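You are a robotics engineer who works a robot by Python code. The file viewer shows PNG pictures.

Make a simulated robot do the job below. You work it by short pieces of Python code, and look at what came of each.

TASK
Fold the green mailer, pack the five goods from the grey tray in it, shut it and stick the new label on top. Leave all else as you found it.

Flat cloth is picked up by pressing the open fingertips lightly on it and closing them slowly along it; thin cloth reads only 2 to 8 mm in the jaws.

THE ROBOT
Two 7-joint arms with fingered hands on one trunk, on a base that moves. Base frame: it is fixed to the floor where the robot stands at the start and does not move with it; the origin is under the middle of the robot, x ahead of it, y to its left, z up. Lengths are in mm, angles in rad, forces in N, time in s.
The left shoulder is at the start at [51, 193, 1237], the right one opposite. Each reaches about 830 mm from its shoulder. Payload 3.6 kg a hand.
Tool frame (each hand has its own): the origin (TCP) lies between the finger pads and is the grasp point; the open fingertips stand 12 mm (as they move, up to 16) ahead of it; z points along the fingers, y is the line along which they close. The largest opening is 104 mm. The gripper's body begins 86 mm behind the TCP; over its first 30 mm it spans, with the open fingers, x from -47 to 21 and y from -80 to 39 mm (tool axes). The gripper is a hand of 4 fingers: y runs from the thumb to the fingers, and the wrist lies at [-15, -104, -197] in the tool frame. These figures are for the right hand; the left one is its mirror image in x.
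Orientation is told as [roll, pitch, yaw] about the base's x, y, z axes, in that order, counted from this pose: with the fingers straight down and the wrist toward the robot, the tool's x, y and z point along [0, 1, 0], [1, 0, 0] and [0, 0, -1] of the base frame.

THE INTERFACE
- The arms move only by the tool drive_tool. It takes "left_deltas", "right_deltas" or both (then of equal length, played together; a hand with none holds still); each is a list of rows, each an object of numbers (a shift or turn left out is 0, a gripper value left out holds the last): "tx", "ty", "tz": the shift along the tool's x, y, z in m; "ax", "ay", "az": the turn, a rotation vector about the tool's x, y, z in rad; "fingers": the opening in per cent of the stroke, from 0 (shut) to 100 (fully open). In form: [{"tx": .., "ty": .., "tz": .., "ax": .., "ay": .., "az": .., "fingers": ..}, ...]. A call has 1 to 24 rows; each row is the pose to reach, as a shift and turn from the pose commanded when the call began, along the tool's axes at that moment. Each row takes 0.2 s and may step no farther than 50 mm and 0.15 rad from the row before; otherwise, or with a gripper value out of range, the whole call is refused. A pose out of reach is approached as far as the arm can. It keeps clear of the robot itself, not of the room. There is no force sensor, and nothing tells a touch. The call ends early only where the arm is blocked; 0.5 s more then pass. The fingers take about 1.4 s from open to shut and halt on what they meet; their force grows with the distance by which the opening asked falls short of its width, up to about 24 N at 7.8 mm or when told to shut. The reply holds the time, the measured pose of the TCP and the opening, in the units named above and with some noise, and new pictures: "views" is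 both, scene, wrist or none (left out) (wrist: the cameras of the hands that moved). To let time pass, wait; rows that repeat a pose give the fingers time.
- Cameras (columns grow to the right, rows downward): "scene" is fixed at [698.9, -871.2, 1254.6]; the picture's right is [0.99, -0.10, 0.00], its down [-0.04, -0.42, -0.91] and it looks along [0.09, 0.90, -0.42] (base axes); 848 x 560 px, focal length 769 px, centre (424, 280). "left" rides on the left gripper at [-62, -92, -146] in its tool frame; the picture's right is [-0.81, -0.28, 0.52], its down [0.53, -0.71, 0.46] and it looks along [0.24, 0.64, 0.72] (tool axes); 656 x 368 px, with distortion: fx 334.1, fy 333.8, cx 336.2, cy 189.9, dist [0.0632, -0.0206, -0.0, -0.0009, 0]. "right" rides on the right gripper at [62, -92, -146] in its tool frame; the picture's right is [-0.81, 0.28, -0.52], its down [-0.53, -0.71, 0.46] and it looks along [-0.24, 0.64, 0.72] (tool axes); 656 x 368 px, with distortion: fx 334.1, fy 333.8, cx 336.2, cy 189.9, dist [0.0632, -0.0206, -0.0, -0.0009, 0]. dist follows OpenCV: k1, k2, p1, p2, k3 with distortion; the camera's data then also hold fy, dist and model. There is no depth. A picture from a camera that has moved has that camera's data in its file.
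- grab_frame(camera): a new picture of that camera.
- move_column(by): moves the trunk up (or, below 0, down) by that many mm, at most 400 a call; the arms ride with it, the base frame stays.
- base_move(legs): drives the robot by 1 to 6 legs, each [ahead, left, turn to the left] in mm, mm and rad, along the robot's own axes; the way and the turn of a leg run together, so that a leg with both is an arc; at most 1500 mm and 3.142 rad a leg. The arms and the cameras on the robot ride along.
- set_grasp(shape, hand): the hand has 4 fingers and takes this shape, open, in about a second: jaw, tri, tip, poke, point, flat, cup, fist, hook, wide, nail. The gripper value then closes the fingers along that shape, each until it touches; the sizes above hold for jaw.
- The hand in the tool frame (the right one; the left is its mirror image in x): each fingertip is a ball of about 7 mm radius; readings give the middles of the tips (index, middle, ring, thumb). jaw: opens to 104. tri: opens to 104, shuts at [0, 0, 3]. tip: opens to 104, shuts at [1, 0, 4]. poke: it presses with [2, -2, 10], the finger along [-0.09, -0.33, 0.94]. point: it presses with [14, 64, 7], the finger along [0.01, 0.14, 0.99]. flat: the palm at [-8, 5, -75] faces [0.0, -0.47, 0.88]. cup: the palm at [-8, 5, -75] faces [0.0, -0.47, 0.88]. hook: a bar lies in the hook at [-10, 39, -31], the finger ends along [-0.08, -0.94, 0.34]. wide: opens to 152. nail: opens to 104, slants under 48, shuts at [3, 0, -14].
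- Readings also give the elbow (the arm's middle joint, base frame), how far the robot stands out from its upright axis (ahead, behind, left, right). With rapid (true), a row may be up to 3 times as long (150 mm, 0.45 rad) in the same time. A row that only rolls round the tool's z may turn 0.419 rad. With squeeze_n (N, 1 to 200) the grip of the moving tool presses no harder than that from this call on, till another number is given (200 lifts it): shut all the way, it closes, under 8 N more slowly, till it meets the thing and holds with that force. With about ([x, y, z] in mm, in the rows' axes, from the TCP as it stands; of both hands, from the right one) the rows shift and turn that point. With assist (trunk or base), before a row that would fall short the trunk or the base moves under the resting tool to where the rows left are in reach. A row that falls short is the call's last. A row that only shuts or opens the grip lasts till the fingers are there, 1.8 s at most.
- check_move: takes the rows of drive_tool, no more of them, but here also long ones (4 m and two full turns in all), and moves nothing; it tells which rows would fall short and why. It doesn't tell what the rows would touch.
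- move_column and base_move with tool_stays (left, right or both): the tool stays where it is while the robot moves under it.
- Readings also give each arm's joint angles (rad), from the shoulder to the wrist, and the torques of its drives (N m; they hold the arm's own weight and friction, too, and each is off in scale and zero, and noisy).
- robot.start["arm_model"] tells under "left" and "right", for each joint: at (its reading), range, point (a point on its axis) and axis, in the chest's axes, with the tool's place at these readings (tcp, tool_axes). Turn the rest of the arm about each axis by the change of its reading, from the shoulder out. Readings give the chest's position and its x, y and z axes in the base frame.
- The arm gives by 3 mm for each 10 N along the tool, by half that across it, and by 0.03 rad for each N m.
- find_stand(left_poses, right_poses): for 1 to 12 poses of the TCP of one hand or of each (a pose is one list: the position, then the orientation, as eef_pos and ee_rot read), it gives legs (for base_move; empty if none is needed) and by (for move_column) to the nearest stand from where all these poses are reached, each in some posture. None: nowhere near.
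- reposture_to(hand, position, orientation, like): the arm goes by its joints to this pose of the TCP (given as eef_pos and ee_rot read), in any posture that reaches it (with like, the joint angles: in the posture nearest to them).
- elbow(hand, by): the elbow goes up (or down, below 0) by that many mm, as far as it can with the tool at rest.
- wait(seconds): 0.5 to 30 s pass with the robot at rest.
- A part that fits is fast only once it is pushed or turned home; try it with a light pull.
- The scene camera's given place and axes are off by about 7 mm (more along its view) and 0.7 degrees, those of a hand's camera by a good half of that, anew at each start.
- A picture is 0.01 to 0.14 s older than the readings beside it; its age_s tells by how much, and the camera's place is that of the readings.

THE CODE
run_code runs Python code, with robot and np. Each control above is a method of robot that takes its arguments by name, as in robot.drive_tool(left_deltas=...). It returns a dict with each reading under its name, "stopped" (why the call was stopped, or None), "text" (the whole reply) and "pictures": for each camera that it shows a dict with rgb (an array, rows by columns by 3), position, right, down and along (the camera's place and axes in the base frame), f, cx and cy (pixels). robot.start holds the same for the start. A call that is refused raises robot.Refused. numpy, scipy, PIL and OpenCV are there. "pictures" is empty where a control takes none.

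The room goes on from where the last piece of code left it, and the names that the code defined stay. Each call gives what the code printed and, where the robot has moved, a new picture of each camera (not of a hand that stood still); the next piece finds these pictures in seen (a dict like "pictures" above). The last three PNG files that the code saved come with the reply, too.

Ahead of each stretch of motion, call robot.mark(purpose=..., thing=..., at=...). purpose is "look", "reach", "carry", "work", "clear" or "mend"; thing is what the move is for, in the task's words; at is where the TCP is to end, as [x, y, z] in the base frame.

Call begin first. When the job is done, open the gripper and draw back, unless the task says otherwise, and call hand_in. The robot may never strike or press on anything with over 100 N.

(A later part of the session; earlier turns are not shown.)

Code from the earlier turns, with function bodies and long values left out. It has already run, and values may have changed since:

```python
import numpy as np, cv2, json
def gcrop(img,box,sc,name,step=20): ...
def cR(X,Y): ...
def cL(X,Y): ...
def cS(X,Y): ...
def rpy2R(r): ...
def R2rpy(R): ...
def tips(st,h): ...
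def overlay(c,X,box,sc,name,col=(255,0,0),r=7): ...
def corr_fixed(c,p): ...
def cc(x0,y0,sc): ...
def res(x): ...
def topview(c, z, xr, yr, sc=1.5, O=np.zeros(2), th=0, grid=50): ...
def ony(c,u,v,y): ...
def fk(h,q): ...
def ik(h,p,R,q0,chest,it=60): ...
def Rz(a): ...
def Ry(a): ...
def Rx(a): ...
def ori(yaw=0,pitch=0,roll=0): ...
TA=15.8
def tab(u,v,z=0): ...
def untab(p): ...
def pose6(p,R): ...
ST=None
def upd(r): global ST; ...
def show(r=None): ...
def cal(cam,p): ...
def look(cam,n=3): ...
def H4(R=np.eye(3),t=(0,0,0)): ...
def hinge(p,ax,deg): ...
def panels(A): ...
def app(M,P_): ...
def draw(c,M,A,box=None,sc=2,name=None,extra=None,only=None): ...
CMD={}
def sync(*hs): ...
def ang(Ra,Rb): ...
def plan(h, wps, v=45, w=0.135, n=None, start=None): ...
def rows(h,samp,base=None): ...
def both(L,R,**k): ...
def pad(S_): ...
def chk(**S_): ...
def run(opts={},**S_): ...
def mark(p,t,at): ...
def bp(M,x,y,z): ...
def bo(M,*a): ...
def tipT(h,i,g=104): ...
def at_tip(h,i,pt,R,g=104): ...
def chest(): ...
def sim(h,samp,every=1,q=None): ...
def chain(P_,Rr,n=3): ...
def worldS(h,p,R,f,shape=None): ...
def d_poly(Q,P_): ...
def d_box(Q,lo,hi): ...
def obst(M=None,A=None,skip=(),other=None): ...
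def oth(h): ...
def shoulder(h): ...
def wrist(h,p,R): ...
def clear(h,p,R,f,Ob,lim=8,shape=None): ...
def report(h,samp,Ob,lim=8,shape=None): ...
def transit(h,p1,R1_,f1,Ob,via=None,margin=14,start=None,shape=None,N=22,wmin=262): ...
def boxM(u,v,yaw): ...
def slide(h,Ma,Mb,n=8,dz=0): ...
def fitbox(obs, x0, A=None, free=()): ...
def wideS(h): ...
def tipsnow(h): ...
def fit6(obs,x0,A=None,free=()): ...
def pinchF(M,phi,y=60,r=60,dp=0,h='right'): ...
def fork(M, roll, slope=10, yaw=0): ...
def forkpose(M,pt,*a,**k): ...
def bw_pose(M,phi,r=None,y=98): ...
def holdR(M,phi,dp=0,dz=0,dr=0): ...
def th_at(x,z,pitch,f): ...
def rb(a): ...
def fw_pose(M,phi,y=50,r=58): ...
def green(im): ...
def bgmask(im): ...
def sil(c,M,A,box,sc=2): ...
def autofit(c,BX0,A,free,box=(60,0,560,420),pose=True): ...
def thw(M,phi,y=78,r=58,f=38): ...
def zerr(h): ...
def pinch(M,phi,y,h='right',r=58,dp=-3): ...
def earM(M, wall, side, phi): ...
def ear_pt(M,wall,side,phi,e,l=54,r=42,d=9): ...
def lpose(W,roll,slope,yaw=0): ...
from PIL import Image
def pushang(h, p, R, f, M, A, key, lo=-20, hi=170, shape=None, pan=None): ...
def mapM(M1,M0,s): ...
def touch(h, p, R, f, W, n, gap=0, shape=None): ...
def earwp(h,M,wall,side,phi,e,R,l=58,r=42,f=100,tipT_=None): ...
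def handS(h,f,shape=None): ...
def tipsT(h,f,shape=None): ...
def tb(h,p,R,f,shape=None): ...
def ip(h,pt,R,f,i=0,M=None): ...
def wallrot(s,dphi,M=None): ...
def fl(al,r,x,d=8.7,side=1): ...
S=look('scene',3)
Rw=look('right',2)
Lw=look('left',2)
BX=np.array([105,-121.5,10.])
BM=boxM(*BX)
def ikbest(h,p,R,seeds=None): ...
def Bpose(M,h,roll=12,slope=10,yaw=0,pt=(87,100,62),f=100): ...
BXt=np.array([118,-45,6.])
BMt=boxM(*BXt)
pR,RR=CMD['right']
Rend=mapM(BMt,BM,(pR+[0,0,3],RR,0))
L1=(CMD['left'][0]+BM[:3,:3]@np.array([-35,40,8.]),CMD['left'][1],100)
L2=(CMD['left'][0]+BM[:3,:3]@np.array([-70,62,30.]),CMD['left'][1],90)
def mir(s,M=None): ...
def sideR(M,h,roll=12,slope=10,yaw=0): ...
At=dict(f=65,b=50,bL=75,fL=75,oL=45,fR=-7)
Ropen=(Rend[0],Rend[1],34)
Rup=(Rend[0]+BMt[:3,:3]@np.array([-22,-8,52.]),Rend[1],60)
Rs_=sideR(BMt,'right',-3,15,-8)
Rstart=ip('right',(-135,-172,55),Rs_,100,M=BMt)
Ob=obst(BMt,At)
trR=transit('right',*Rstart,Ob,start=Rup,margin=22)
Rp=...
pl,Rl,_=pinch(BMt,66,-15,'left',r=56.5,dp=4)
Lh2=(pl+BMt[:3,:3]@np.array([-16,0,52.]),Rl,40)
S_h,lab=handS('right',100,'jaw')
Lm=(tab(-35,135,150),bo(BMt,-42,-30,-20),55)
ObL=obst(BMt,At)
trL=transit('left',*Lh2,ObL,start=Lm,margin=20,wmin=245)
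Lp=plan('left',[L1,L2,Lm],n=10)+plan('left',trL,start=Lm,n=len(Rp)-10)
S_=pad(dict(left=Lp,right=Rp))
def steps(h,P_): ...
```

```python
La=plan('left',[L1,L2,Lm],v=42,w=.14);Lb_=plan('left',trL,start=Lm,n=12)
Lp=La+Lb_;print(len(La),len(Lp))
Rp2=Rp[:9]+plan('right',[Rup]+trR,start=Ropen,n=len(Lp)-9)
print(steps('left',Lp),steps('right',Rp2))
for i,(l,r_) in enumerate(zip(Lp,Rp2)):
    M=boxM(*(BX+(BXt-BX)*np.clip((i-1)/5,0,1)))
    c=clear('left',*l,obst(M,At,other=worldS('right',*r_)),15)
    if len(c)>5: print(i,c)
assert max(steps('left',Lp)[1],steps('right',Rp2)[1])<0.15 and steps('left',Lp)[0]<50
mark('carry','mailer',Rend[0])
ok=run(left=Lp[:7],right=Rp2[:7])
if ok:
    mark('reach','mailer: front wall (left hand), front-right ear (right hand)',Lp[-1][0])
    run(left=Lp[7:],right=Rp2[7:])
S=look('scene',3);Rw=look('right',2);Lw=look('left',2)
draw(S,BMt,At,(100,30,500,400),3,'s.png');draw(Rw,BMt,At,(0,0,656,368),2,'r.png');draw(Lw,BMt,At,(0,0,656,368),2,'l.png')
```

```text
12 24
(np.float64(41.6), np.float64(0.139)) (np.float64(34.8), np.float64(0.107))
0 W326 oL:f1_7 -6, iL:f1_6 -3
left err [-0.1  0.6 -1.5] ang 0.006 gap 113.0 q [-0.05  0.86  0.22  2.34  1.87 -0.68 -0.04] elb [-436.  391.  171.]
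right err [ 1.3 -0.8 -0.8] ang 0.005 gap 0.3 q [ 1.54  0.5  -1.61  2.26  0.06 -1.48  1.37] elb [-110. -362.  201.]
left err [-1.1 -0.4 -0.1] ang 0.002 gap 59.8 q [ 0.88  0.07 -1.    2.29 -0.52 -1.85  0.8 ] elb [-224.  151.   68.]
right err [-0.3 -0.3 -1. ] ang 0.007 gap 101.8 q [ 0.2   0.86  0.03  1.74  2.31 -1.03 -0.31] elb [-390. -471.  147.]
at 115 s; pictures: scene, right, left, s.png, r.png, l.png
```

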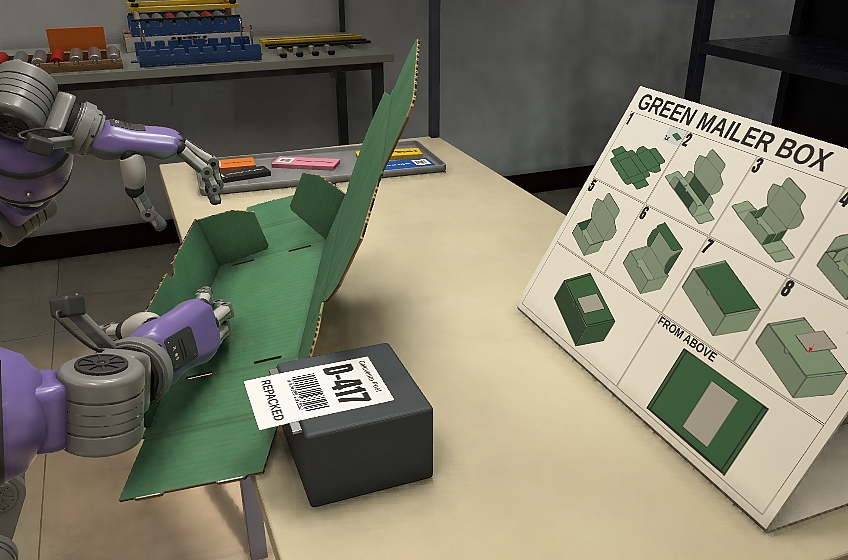

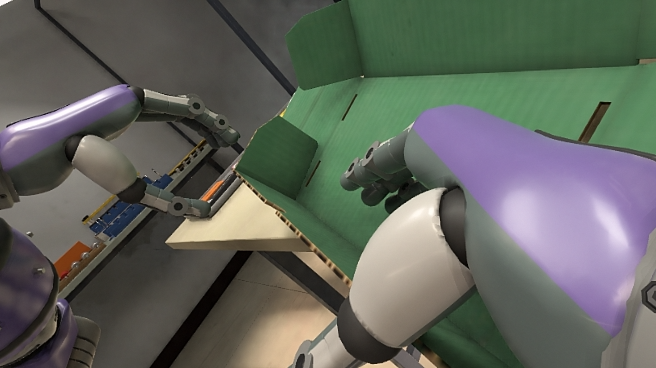

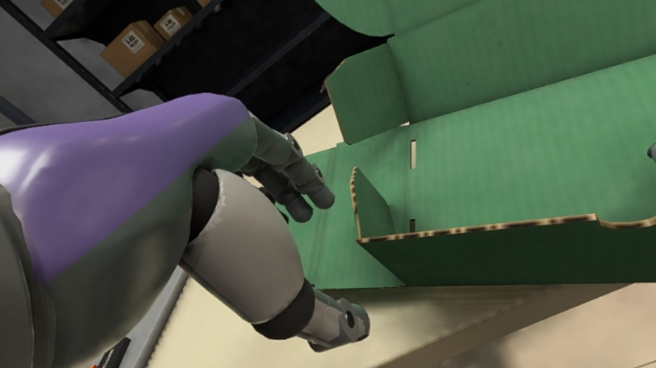

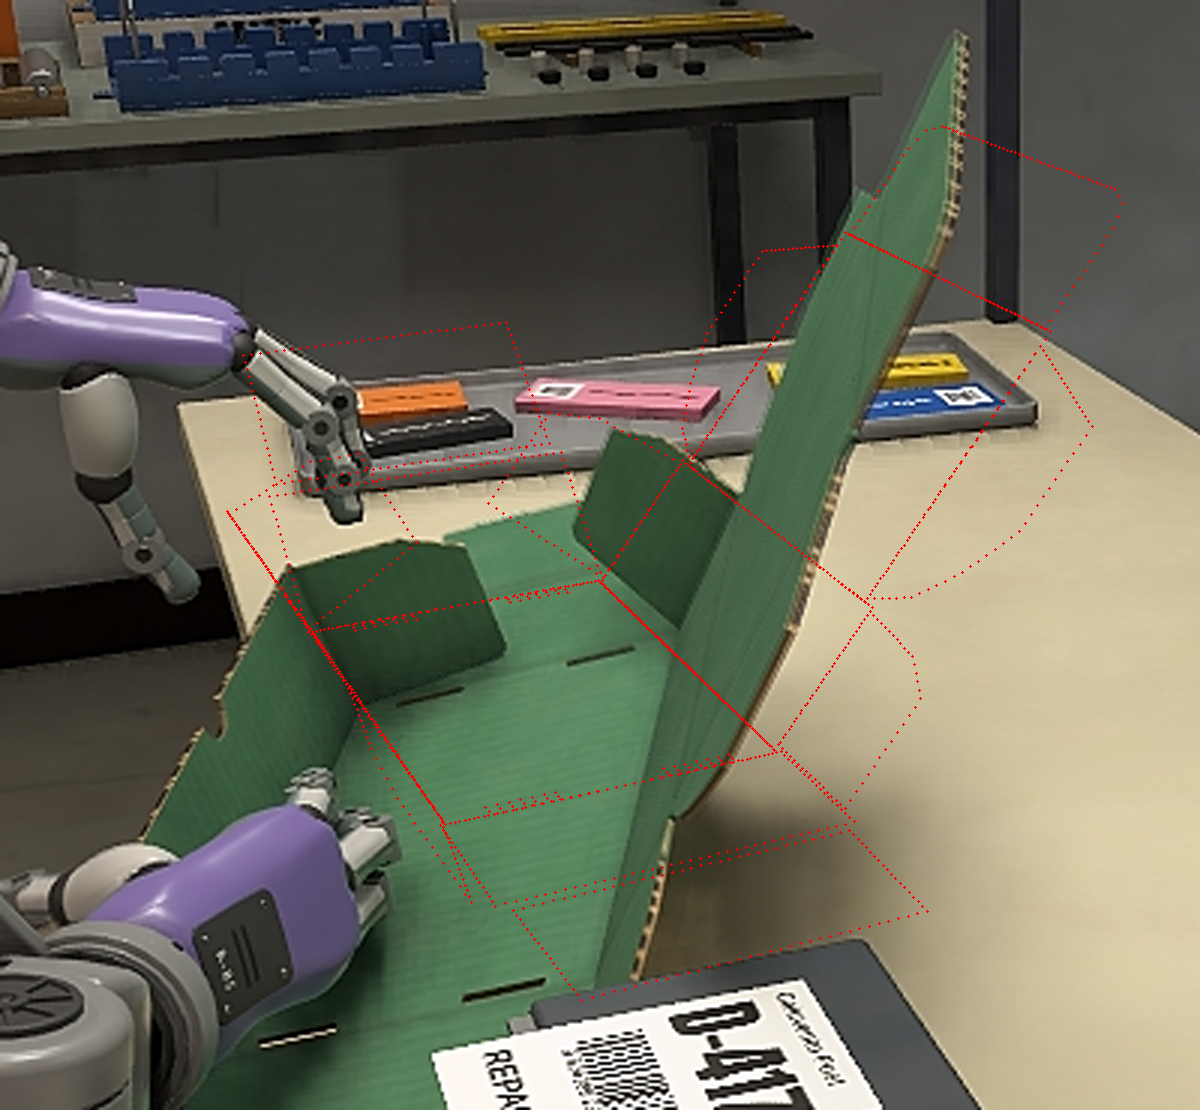

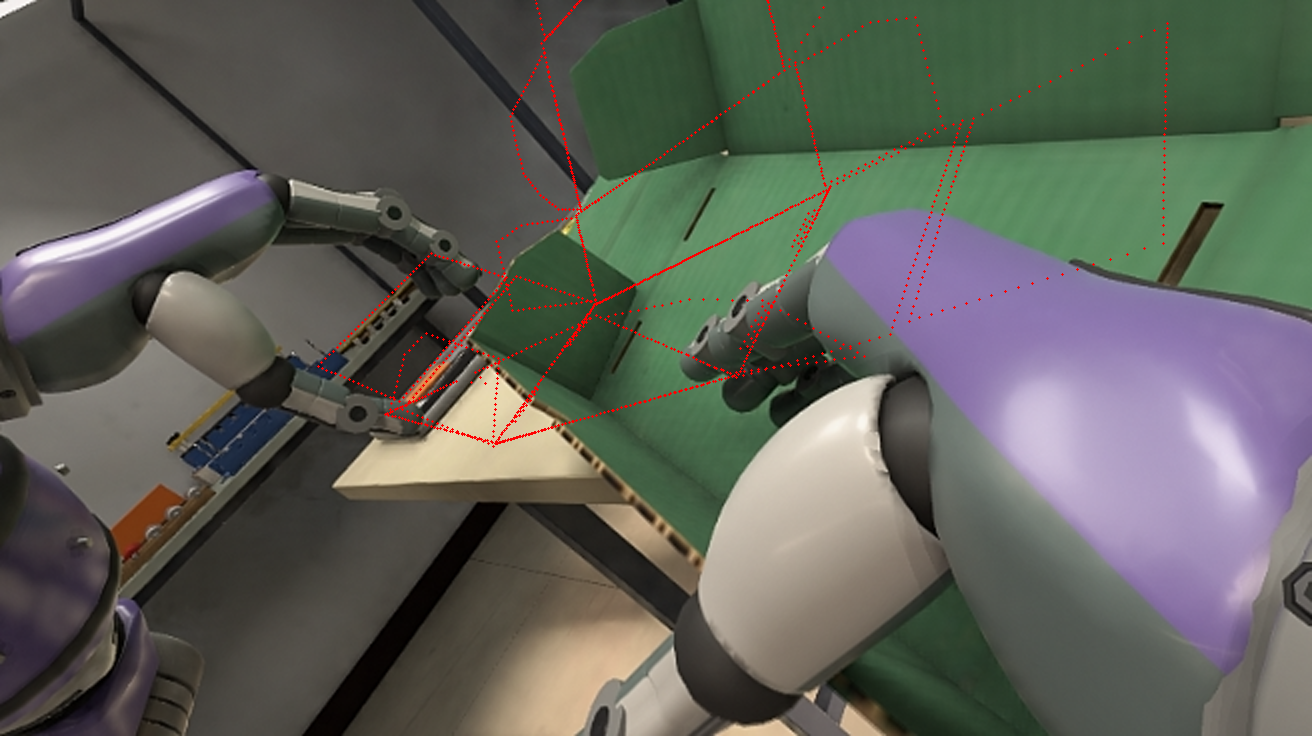

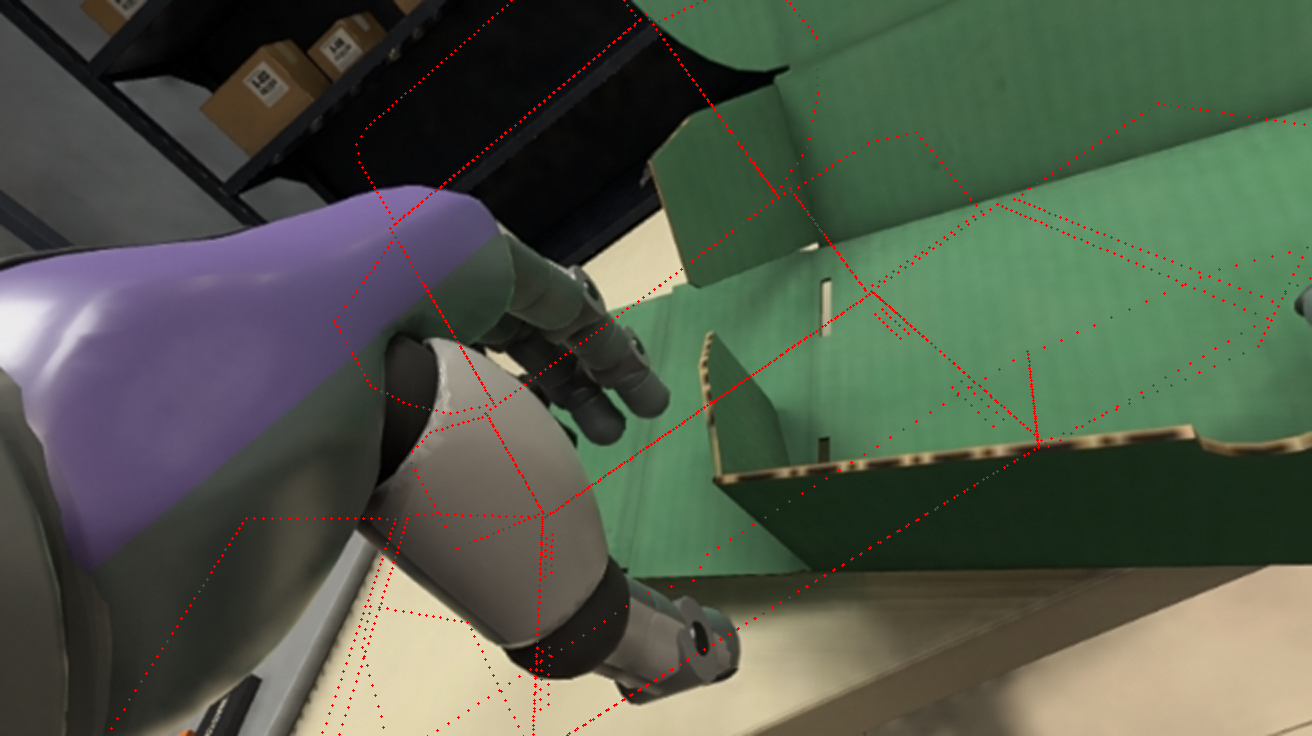

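```python
cs=cc(100,30,3);cr=cc(0,0,2);cl=cc(0,0,2);c1=cc(0,0,1)
obs=[(S,cs(505,652),'fL',1),(S,cs(466,546),'fL',2),(S,cs(288,568),'fL',4),(S,cs(575,530),'bL',1),(S,cs(614,430),'bL',2),(S,cs(740,497),'bL',4),(S,c1(121,501),'iR',3),(S,c1(263,472),'iR',2),
(Lw,cl(718,481),'fL',4),(Lw,cl(710,333),'fL',2),(Lw,cl(692,286),'bL',1),(Lw,cl(648,162),'bL',2),(Lw,cl(810,568),'base',3),(Lw,cl(818,247),'base',2),(Lw,cl(1193,430),'f',3),
(Rw,cr(724,154),'base',2),(Rw,cr(571,70),'bL',2),(Rw,cr(594,180),'bL',1),(Rw,cr(635,291),'fL',1),(Rw,cr(565,233),'fL',2),(Rw,cr(1280,122),'base',1),(Lw,cl(673,287),'oL',2),(S,cs(444,540),'iL',3)]
x6,M6=fit6(obs,[80,-230,-20],dict(f=65,b=62,bL=60,fL=65,oL=10,fR=-7),('f','b','bL','fL','oL','iL','oR'))
A6=dict(zip(('f','b','bL','fL','oL','iL','oR'),x6[6:]));A6['fR']=-7
draw(S,M6,A6,(60,30,500,540),2.5,'s.png');draw(Rw,M6,A6,(0,0,656,368),2,'r.png');draw(Lw,M6,A6,(0,0,656,368),2,'l.png')
print(clear('right',*CMD['right'],100,obst(M6,A6),15));print(clear('left',*CMD['left'],40,obst(M6,A6),25))
print(app(np.linalg.inv(M6),tips(ST,'right')).round())
print(ST['text'])
```

```text
[  55.5 -221.   -25.    21.6  -16.4    8.3   93.    48.3   52.2   73.7
    1.8   -3.5    0.3] res [ 1.8  1.5 -0.2  0.7  1.8  0.8 -0.5  0.6  1.  -1.   0.3 -1.2 -0.8  0.3
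  0.3  0.1  1.8  0.2  1.6  1.5 -0.3  2.6  1.  -0.9  1.1  1.3 -0.7  2.
 -0.5 -1.3 -0.8  0.3 -2.1 -1.5  2.3 -0.7  0.5 -1.9 -5.9 -1.7 -1.1  0.4
  1.1 -1.   0.8 -0.4]
W446 base:f2_9 9, f:th_3 -3, fR:th_3 -12
W270 fL:f0_9 14
[[ -34.  -25.   49.]
 [ -36.  -30.   31.]
 [ -34.  -37.   16.]
 [-123. -101.   76.]]
time: 113.6
left_eef_pos: [488.7, 90.5, 904.4]
left_ee_rot: [-0.002, -0.349, 0.31]
left_finger_gap: 59.8
left_shape: wide
left_fingertips: [[-6.6, 36.6, 3.7], [11.7, 36.3, 4.4], [27.1, 37.9, -0.5], [0.1, -39.1, 2.5]]
left_joint angles: [0.883, 0.073, -1.002, 2.286, -0.518, -1.85, 0.796]
left_joint torques: [7.97, -2.66, 2.31, 2.98, -0.57, 0.56, 0.01]
left_elbow: [208.3, 242.8, 867.2]
right_eef_pos: [481.1, -96.5, 847.1]
right_ee_rot: [1.31, -0.051, 0.527]
right_finger_gap: 101.8
right_shape: jaw
right_fingertips: [[6.8, 58.7, 3.6], [-11.4, 58.6, 3.9], [-27.7, 60.0, 0.3], [2.3, -61.2, 0.6]]
right_joint angles: [0.199, 0.864, 0.03, 1.735, 2.314, -1.026, -0.309]
right_joint torques: [3.05, 11.94, 7.34, 5.62, 0.54, 0.95, -0.2]
right_elbow: [217.8, -400.5, 946.5]
left joints allow a turn about the tool's z of: [5.061, -0.873]
right joints allow a turn about the tool's z of: [3.316, -1.396]
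trunk travel left (down, up): [-385.0, 152.0]
robot x, y, heading: [64.4, 1.0, 0.274]
stands out: [484.0, 263.0, 269.0, 506.0]
chest position: [118.4, 17.8, 1161.5]
chest axes: [[0.839, 0.235, -0.4907], [-0.2698, 0.9629, -0.0002], [0.4725, 0.1326, 0.8713]]
at 115 s; pictures: s.png, r.png, l.png
```

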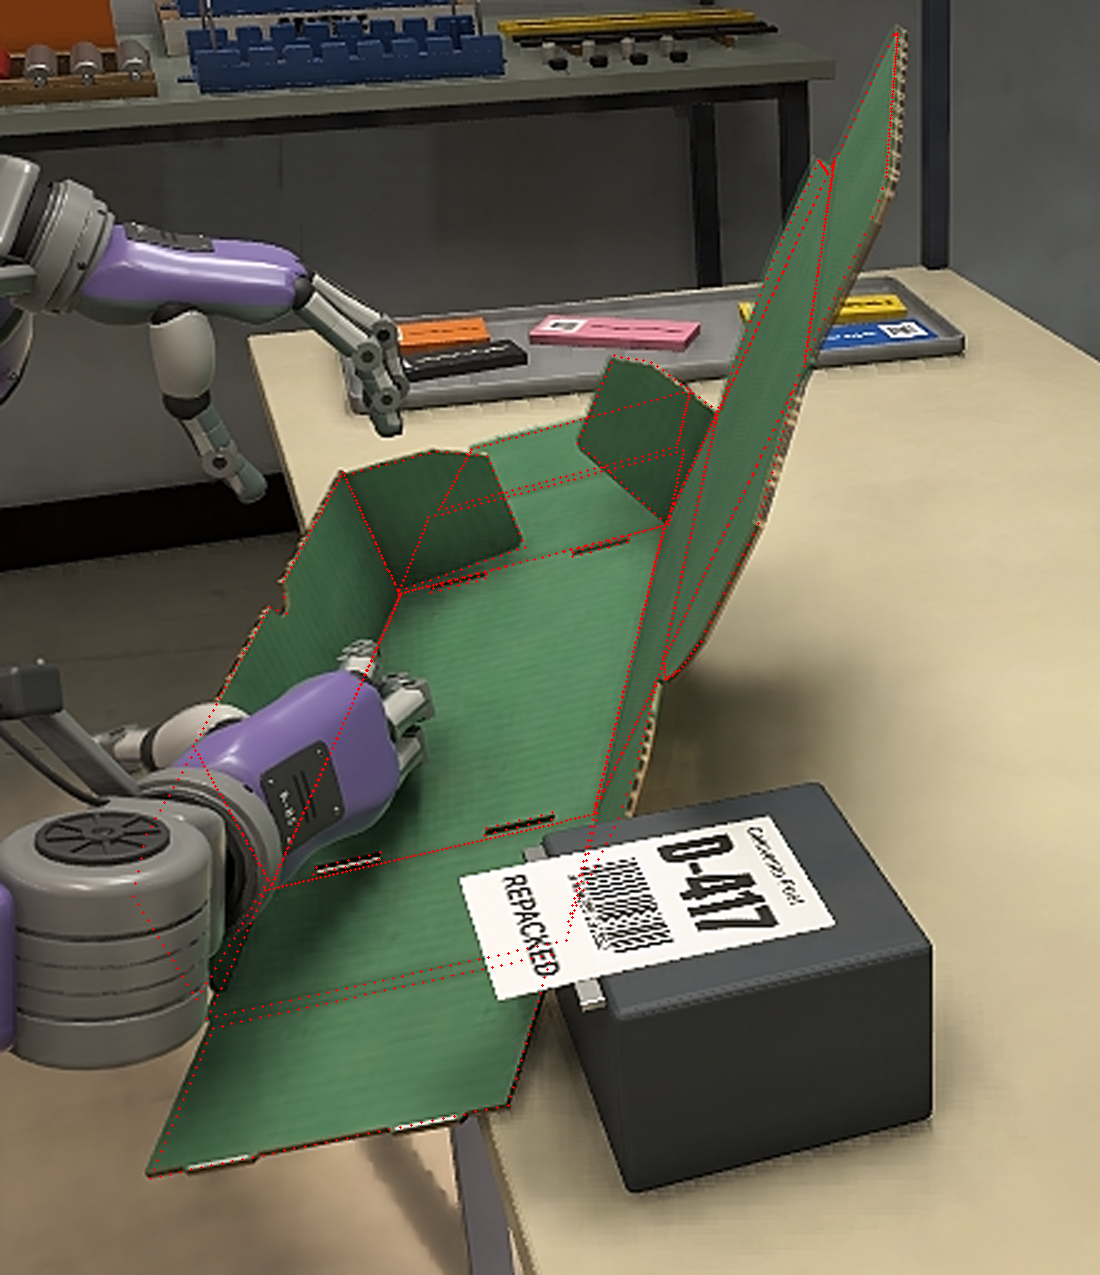

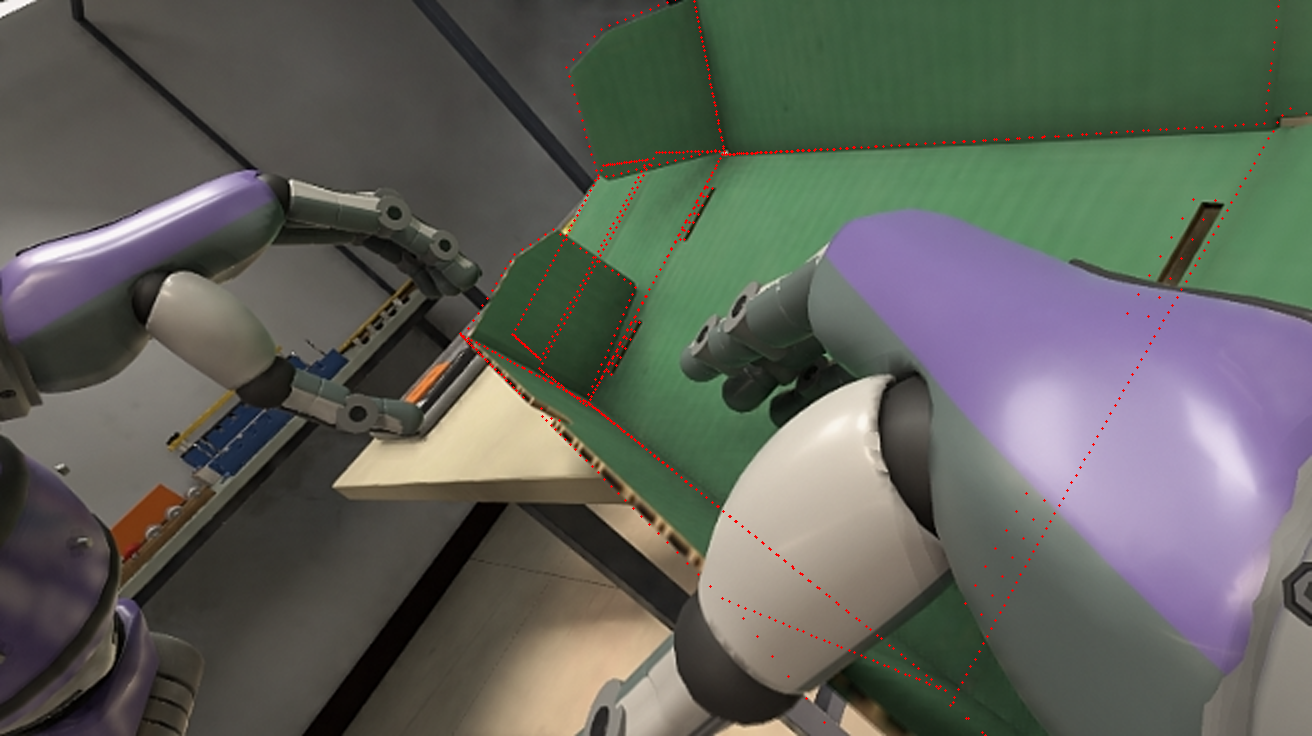

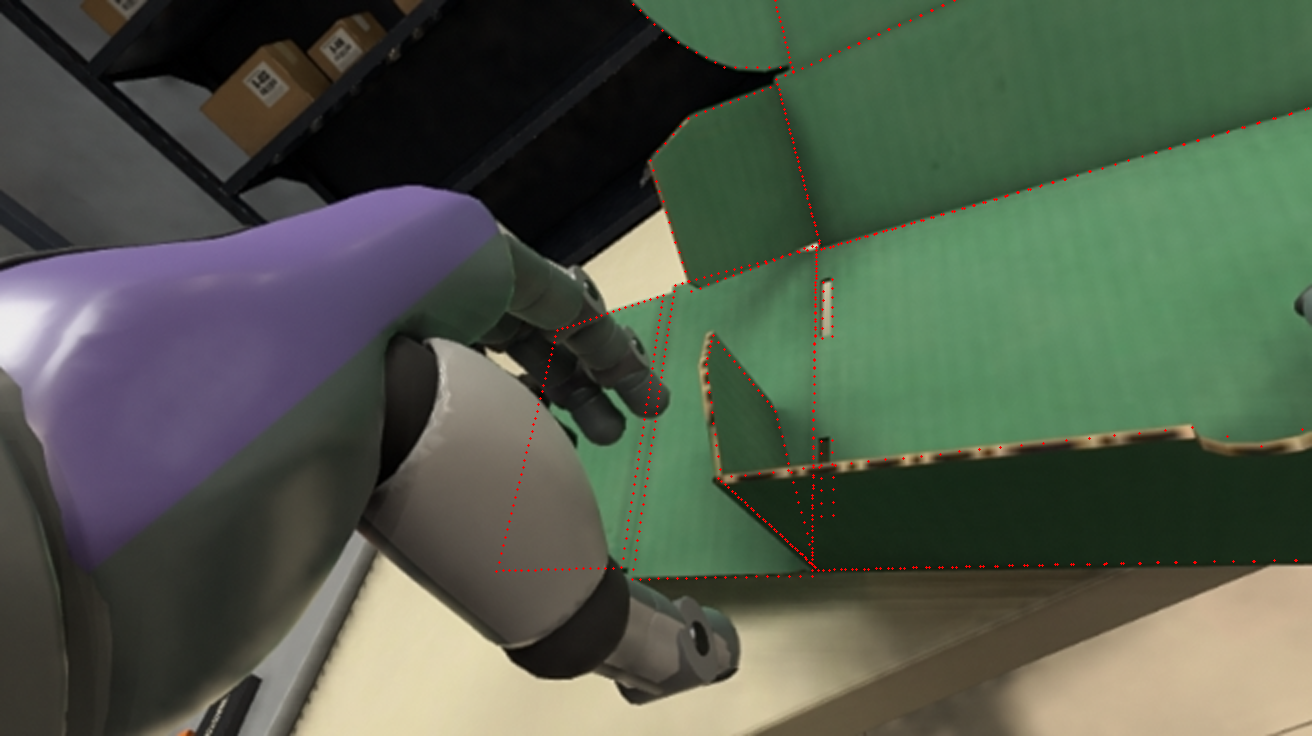

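```python
pR,RR=CMD['right']
pe=pR+np.array([0,0,48.])+Rz(TA)@np.array([8,6,0.])
mark('mend','mailer: let it settle flat on the table',pe)
run(right=plan('right',[(pe,RR,100)],v=10))
S=look('scene',3);Rw=look('right',2);Lw=look('left',2)
Image.fromarray(Lw['rgb']).resize((1312,736)).save('l.png')
Image.fromarray(Rw['rgb']).resize((1312,736)).save('r.png')
gcrop(S['rgb'],(60,30,500,540),2.5,'s.png',step=50)
```

```text
right err [ 1.3 -0.9 -0.1] ang 0.007 gap 100.9 q [ 0.19  0.94  0.09  1.86  2.32 -0.97 -0.18] elb [-384. -487.  173.]
at 116 s; pictures: scene, right, l.png, r.png, s.png
```

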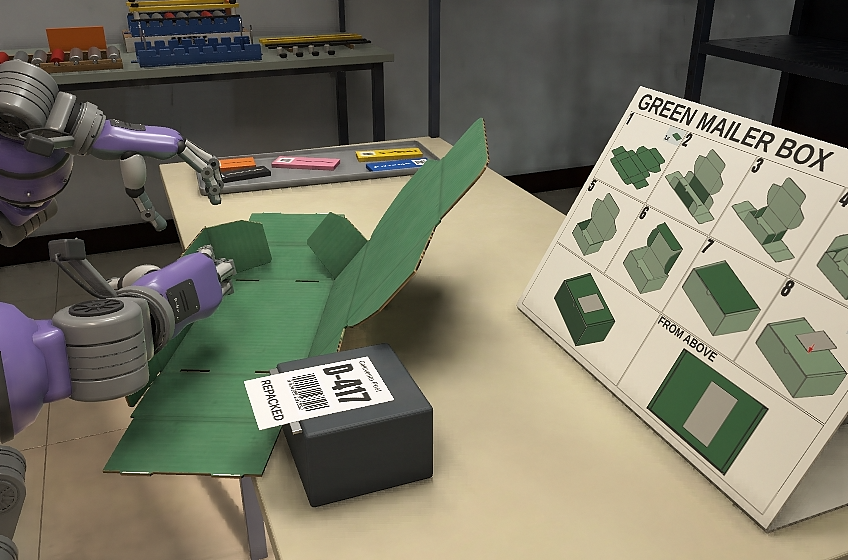

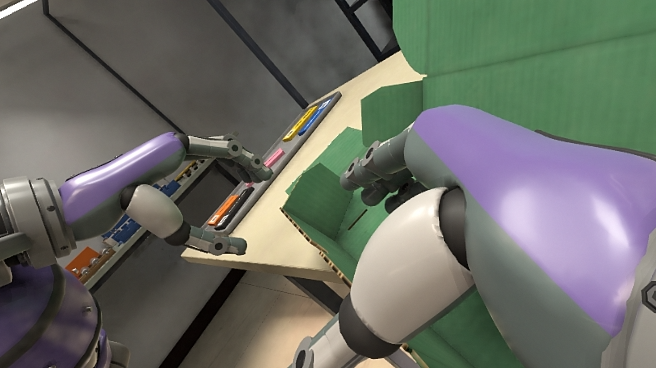

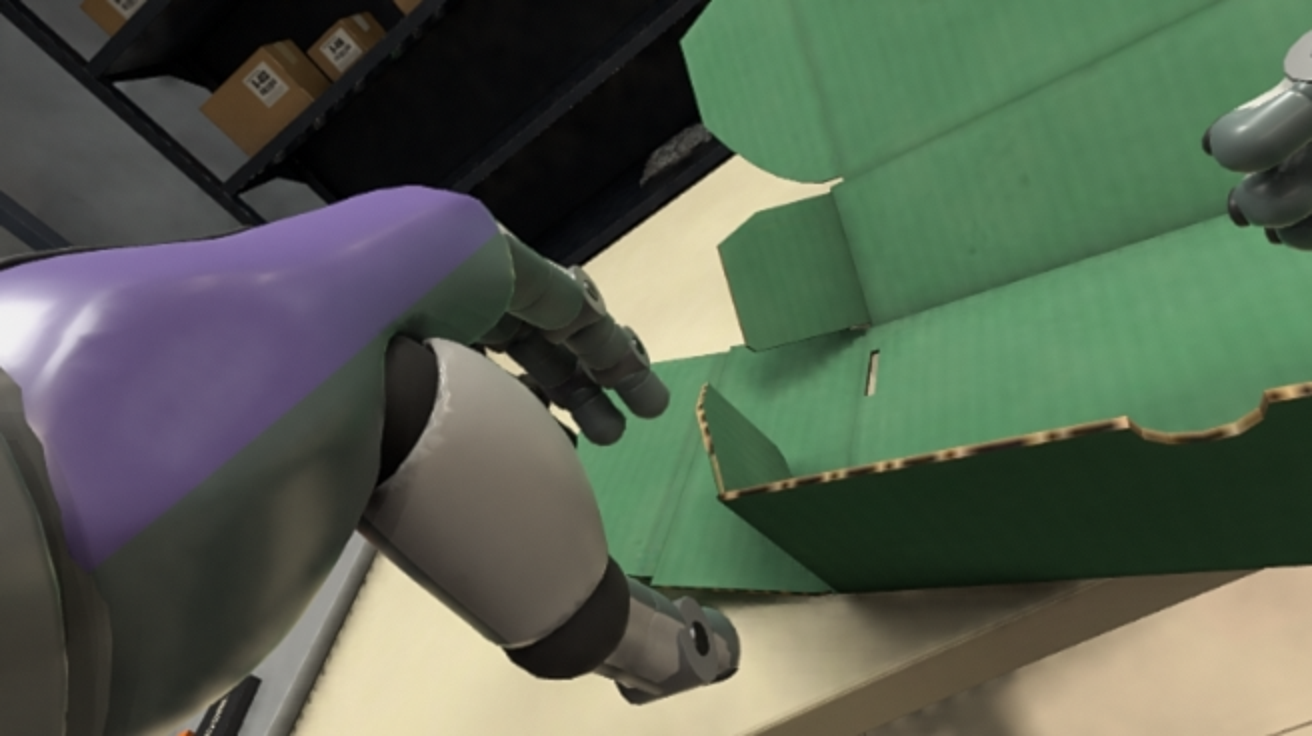

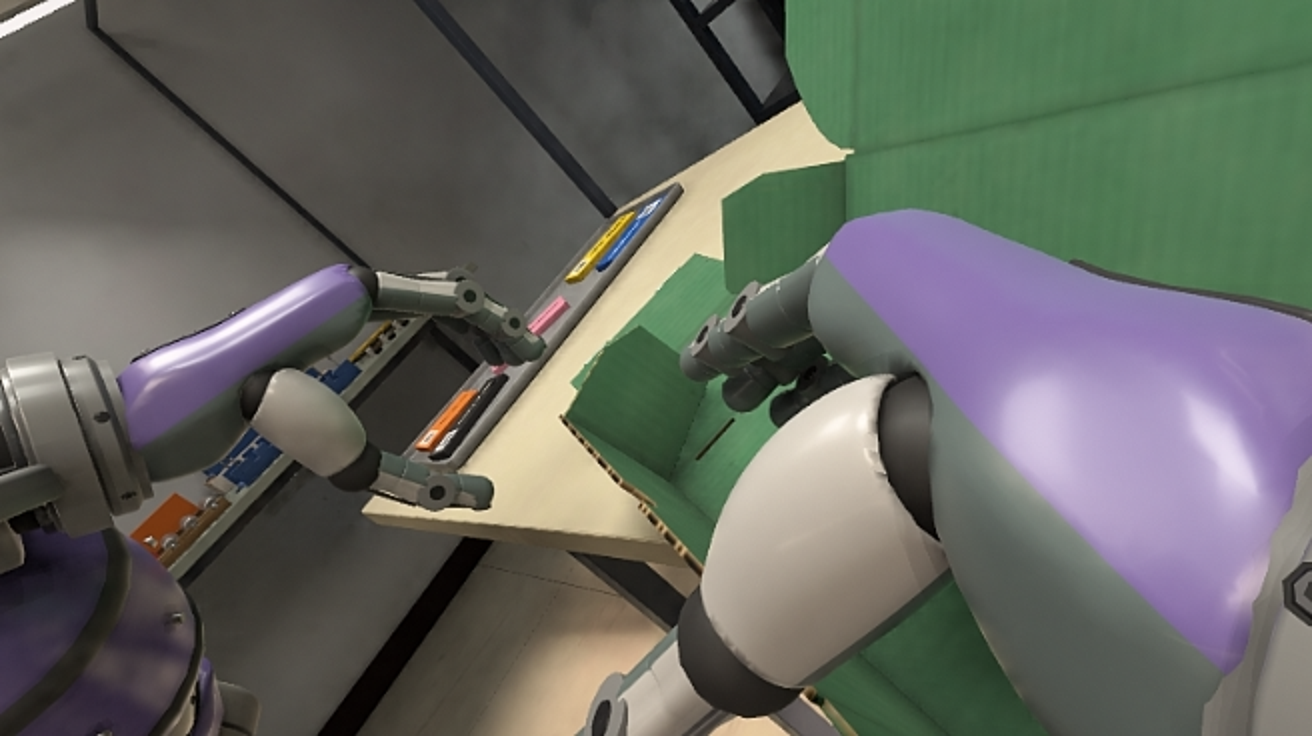

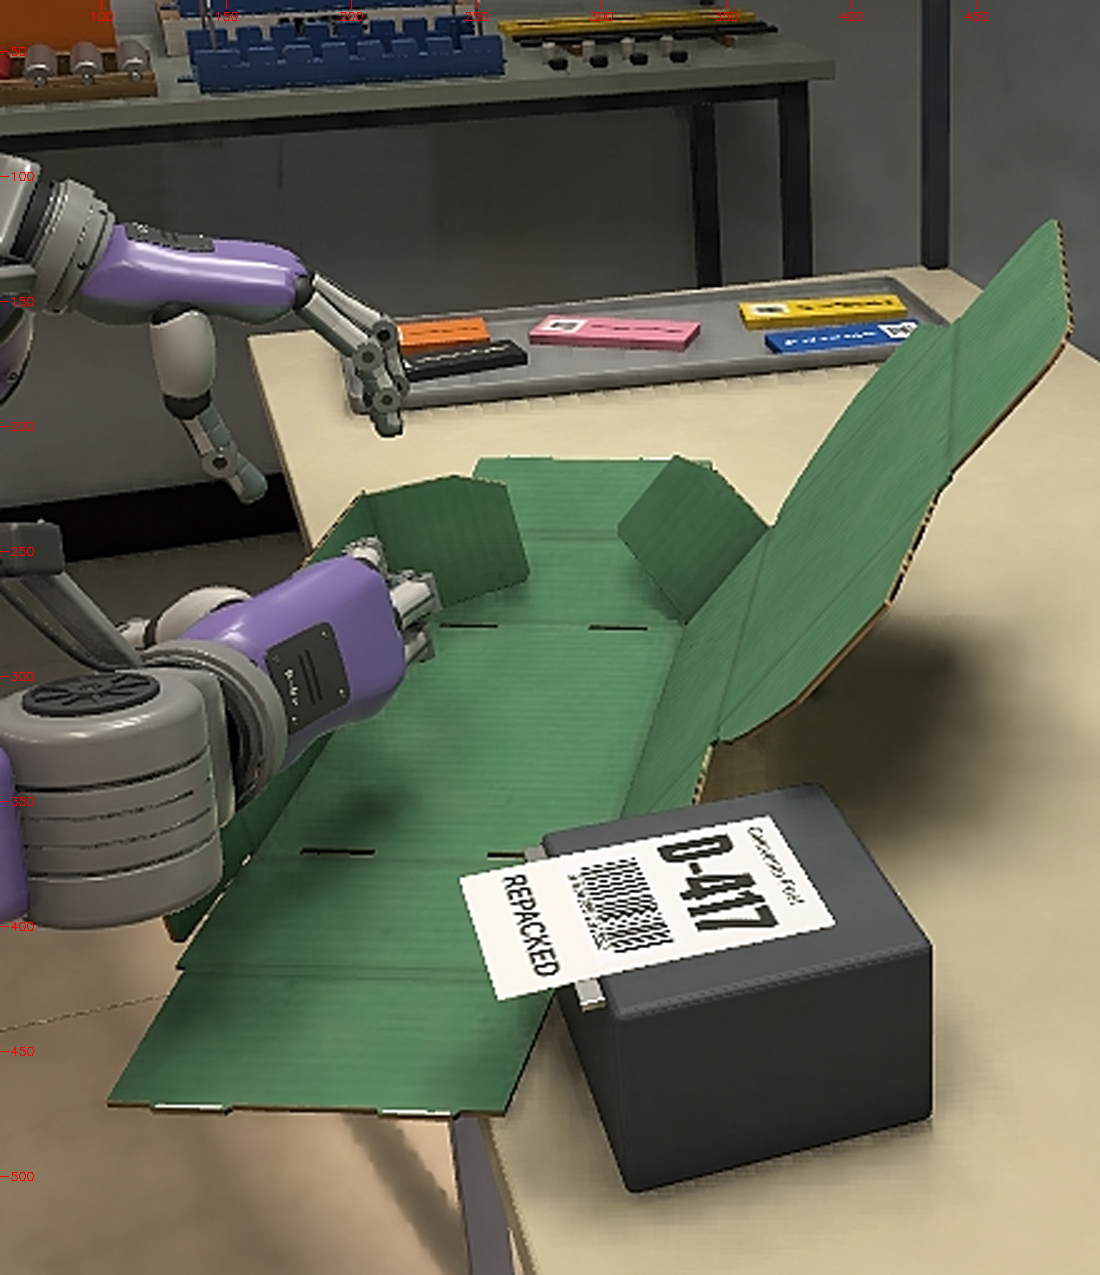

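```python
cs=cc(60,30,2.5);cr=cc(0,0,2);cl=cc(0,0,2)
obs=[(S,cs(528,577),'fL',1),(S,cs(505,484),'fL',2),(S,cs(361,495),'fL',4),(S,cs(617,531),'bL',1),(S,cs(678,457),'bL',2),(S,cs(770,527),'bL',4),(S,cs(108,1106),'iR',3),(S,cs(504,1111),'iR',2),(S,cs(178,967),'oR',3),(S,cs(477,459),'iL',3),(S,cs(711,462),'iL',2),(S,cs(682,622),'base',2),
(Lw,cl(723,497),'fL',4),(Lw,cl(706,385),'fL',2),(Lw,cl(750,349),'bL',1),(Lw,cl(718,247),'bL',2),(Lw,cl(834,592),'base',3),(Lw,cl(871,326),'base',2),(Lw,cl(1127,420),'f',3),(Lw,cl(732,346),'oL',2),(Lw,cl(651,585),'oL',3),(Lw,cl(682,43),'dL',4),
(Rw,cr(723,197),'bL',2),(Rw,cr(641,326),'fL',2),(Rw,cr(562,416),'fL',4),(Rw,cr(695,254),'iL',2),(Rw,cr(571,384),'iL',3),(S,cs(178,940),'fR',1)]
x6,M6=fit6(obs,[60,-220,-25],dict(f=80,b=48,bL=52,fL=72,oL=2,fR=-7),('f','b','bL','fL','oL','iL','oR','fR'))
A6=dict(zip(('f','b','bL','fL','oL','iL','oR','fR'),x6[6:]))
print(clear('right',*CMD['right'],100,obst(M6,A6),15));print(clear('left',*CMD['left'],40,obst(M6,A6),25))
print(app(np.linalg.inv(M6),tips(ST,'right')).round(),app(np.linalg.inv(M6),tips(ST,'left')).round())
draw(S,M6,A6,(60,30,500,540),2.5,'s.png')
```

```text
[  56.7 -222.5  -24.     2.1   -0.3   -0.6   80.8   49.6   53.2   64.9
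   14.2   -2.8   -1.4   -3.2] res [ 1.5  1.2  0.3  0.1  2.  -0.5 -0.1 -1.   0.3 -1.   0.6  0.4 -0.4 -0.4
 -0.3  1.1 -0.4 -1.1  1.2  0.7  0.4  0.2  1.3  1.2  0.3  1.2  0.7  0.3
 -0.7  2.  -0.4 -1.5  1.1 -0.  -1.3  1.6  0.4 -0.6 -0.1 -1.1  1.1  0.3
 -0.4  0.6 -1.3  0.  -2.5 -0.6 -1.2 -0.6 -0.3 -0.2 -0.9 -0.1  0.1  0.9]
W420 f:th_4 10, fR:th_4 11
W269 
[[ -40.  -22.  101.]
 [ -37.  -25.   84.]
 [ -31.  -30.   69.]
 [-130.  -99.   89.]] [[ -73.  124.  112.]
 [ -81.  141.  111.]
 [ -88.  155.  117.]
 [-141.  100.   87.]]
at 116 s; pictures: s.png
```

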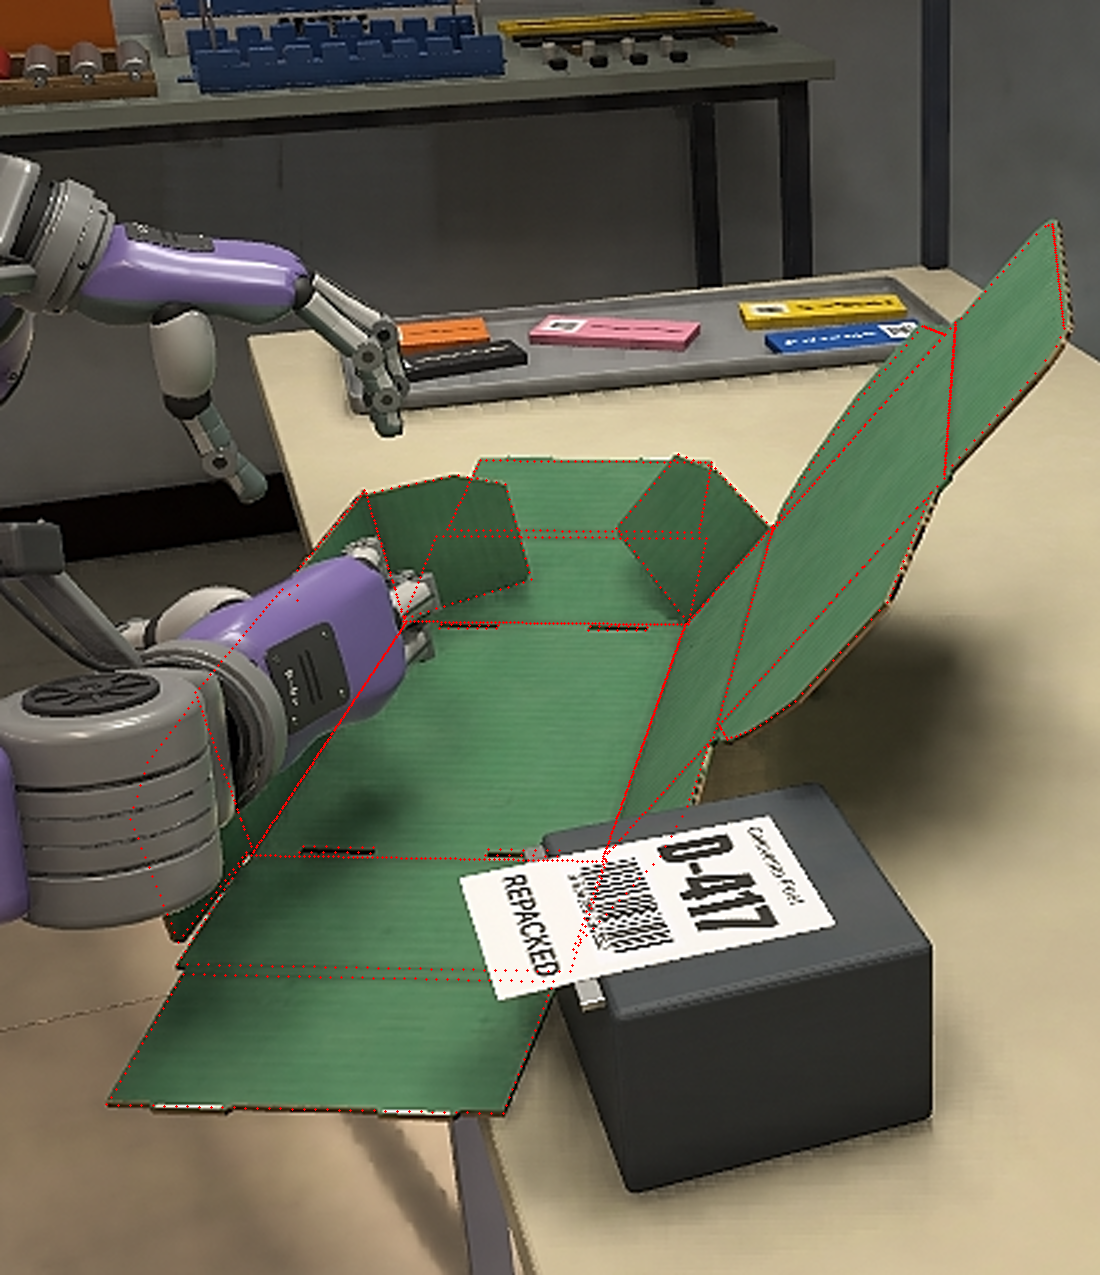

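```python
BX=np.array([57.5,-221.5,-24.]);BM=boxM(*BX);Mi=np.linalg.inv(BM)
A=dict(f=81,b=49,bL=53,fL=65,oL=14,fR=-3)
pl,Rl,_=pinch(BM,82,32,'left',r=56,dp=-2)
Lhov=(pl+BM[:3,:3]@np.array([-8,6,52.]),Rl,34)
Rup=(CMD['right'][0]+np.array([0,0,42.])+BM[:3,:3]@np.array([-6,-45,0.]),CMD['right'][1],100)
Rp=plan('right',[(CMD['right'][0]+np.array([0,0,26.]),None,100),Rup],n=5)
Lp=plan('left',[(CMD['left'][0]+np.array([0,0,10.])+BM[:3,:3]@np.array([8,-25,0.]),None,36),Lhov,(pl,Rl,26,18)],v=28)
S_=pad(dict(left=Lp,right=Rp))
for i,(l,r_) in enumerate(zip(S_['left'],S_['right'])):
    print(i,tb('left',*l),clear('left',*l,obst(BM,A,other=worldS('right',*r_)),20),'|',clear('right',*r_,obst(BM,A),25))
print(steps('left',Lp));chk(left=Lp,right=Rp);sim('left',Lp,3)
```

```text
0 [[-68, 103, 121], [-76, 118, 121], [-83, 133, 125], [-131, 79, 98]] W285  | W412 
1 [[-65, 86, 119], [-71, 102, 119], [-77, 118, 124], [-129, 69, 99]] W281  | W407 
2 [[-63, 71, 117], [-67, 88, 117], [-71, 103, 121], [-129, 61, 99]] W276  | W409 
3 [[-61, 56, 114], [-63, 73, 114], [-65, 89, 118], [-128, 53, 99]] W275  | W412 
4 [[-60, 40, 111], [-60, 57, 111], [-60, 74, 115], [-126, 46, 99]] W278  | W415 
5 [[-59, 29, 105], [-58, 46, 104], [-56, 63, 109], [-123, 40, 95]] W284  | W415 
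6 [[-58, 28, 89], [-57, 44, 88], [-56, 61, 92], [-119, 38, 79]] W289  | W415 
7 [[-58, 26, 72], [-56, 43, 72], [-55, 59, 76], [-115, 36, 64]] W295 f:th_9 20 | W415 
8 [[-57, 24, 56], [-56, 41, 56], [-55, 57, 60], [-111, 34, 48]] W302 f:th_9 18 | W415 
(np.float64(25.0), np.float64(0.12))
9 rows: every row is in reach
left fingertips at the last pose, as now bent (base frame): [[535.0, -10.0, 857.0], [539.0, 7.0, 857.0], [543.0, 22.0, 862.0], [463.0, 12.0, 845.0]]
right fingertips at the last pose, as now bent (base frame): [[523.0, -99.0, 946.0], [526.0, -102.0, 928.0], [532.0, -108.0, 914.0], [423.0, -163.0, 934.0]]
  1 [ 0.79 -0.09 -0.95  2.23 -0.65 -1.79  0.65] e0 m0.22 j6 elb [-254.   98.   59.] wr [-163.  -86.  263.]
  4 [ 0.81 -0.12 -0.86  2.23 -0.33 -1.75  0.42] e0 m0.26 j6 elb [-246.   91.   64.] wr [-144.  -75.  278.]
  7 [ 0.98  0.03 -0.95  2.16 -0.   -1.69  0.55] e0 m0.32 j6 elb [-197.  136.   81.] wr [-123.  -75.  264.]
  9 [ 1.01  0.1  -1.04  2.1   0.01 -1.58  0.66] e0 m0.41 j4 elb [-190.  158.   84.] wr [-120.  -81.  233.]
at 116 s; pictures: scene
```

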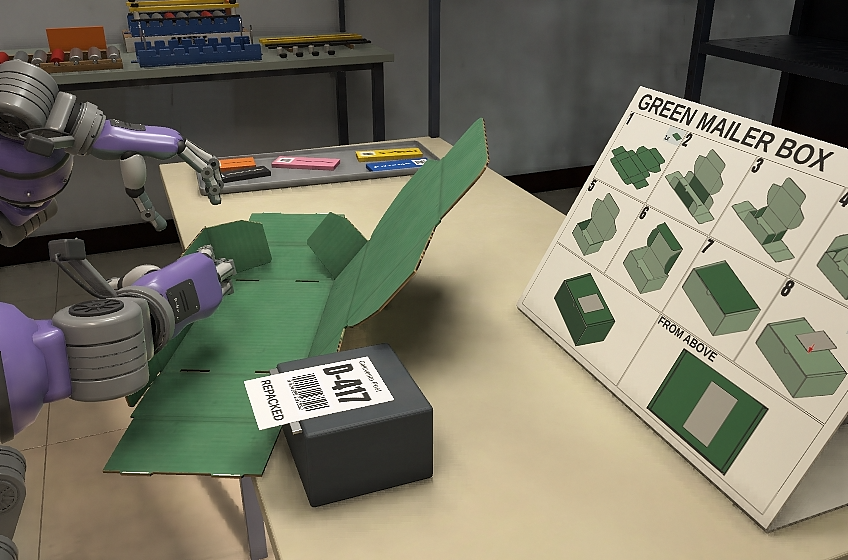

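```python
mark('mend','mailer: take it by the front wall',Lp[-1][0])
run(left=Lp,right=Rp)
S=look('scene',3);Rw=look('right',2);Lw=look('left',2)
draw(S,BM,A,(60,30,500,540),2.2,'s.png');draw(Lw,BM,A,(0,0,656,368),2,'l.png')
```

```text
left err [-2.1  0.  -2.1] ang 0.008 gap 41.0 q [ 0.9   0.04 -0.95  2.11 -0.05 -1.58  0.52] elb [-220.  135.   68.]
right err [ 0.9 -2.7 -0.5] ang 0.006 gap 100.3 q [-0.    0.99  0.36  1.91  2.41 -1.06 -0.15] elb [-408. -500.  197.]
at 119 s; pictures: scene, right, left, s.png, l.png
```

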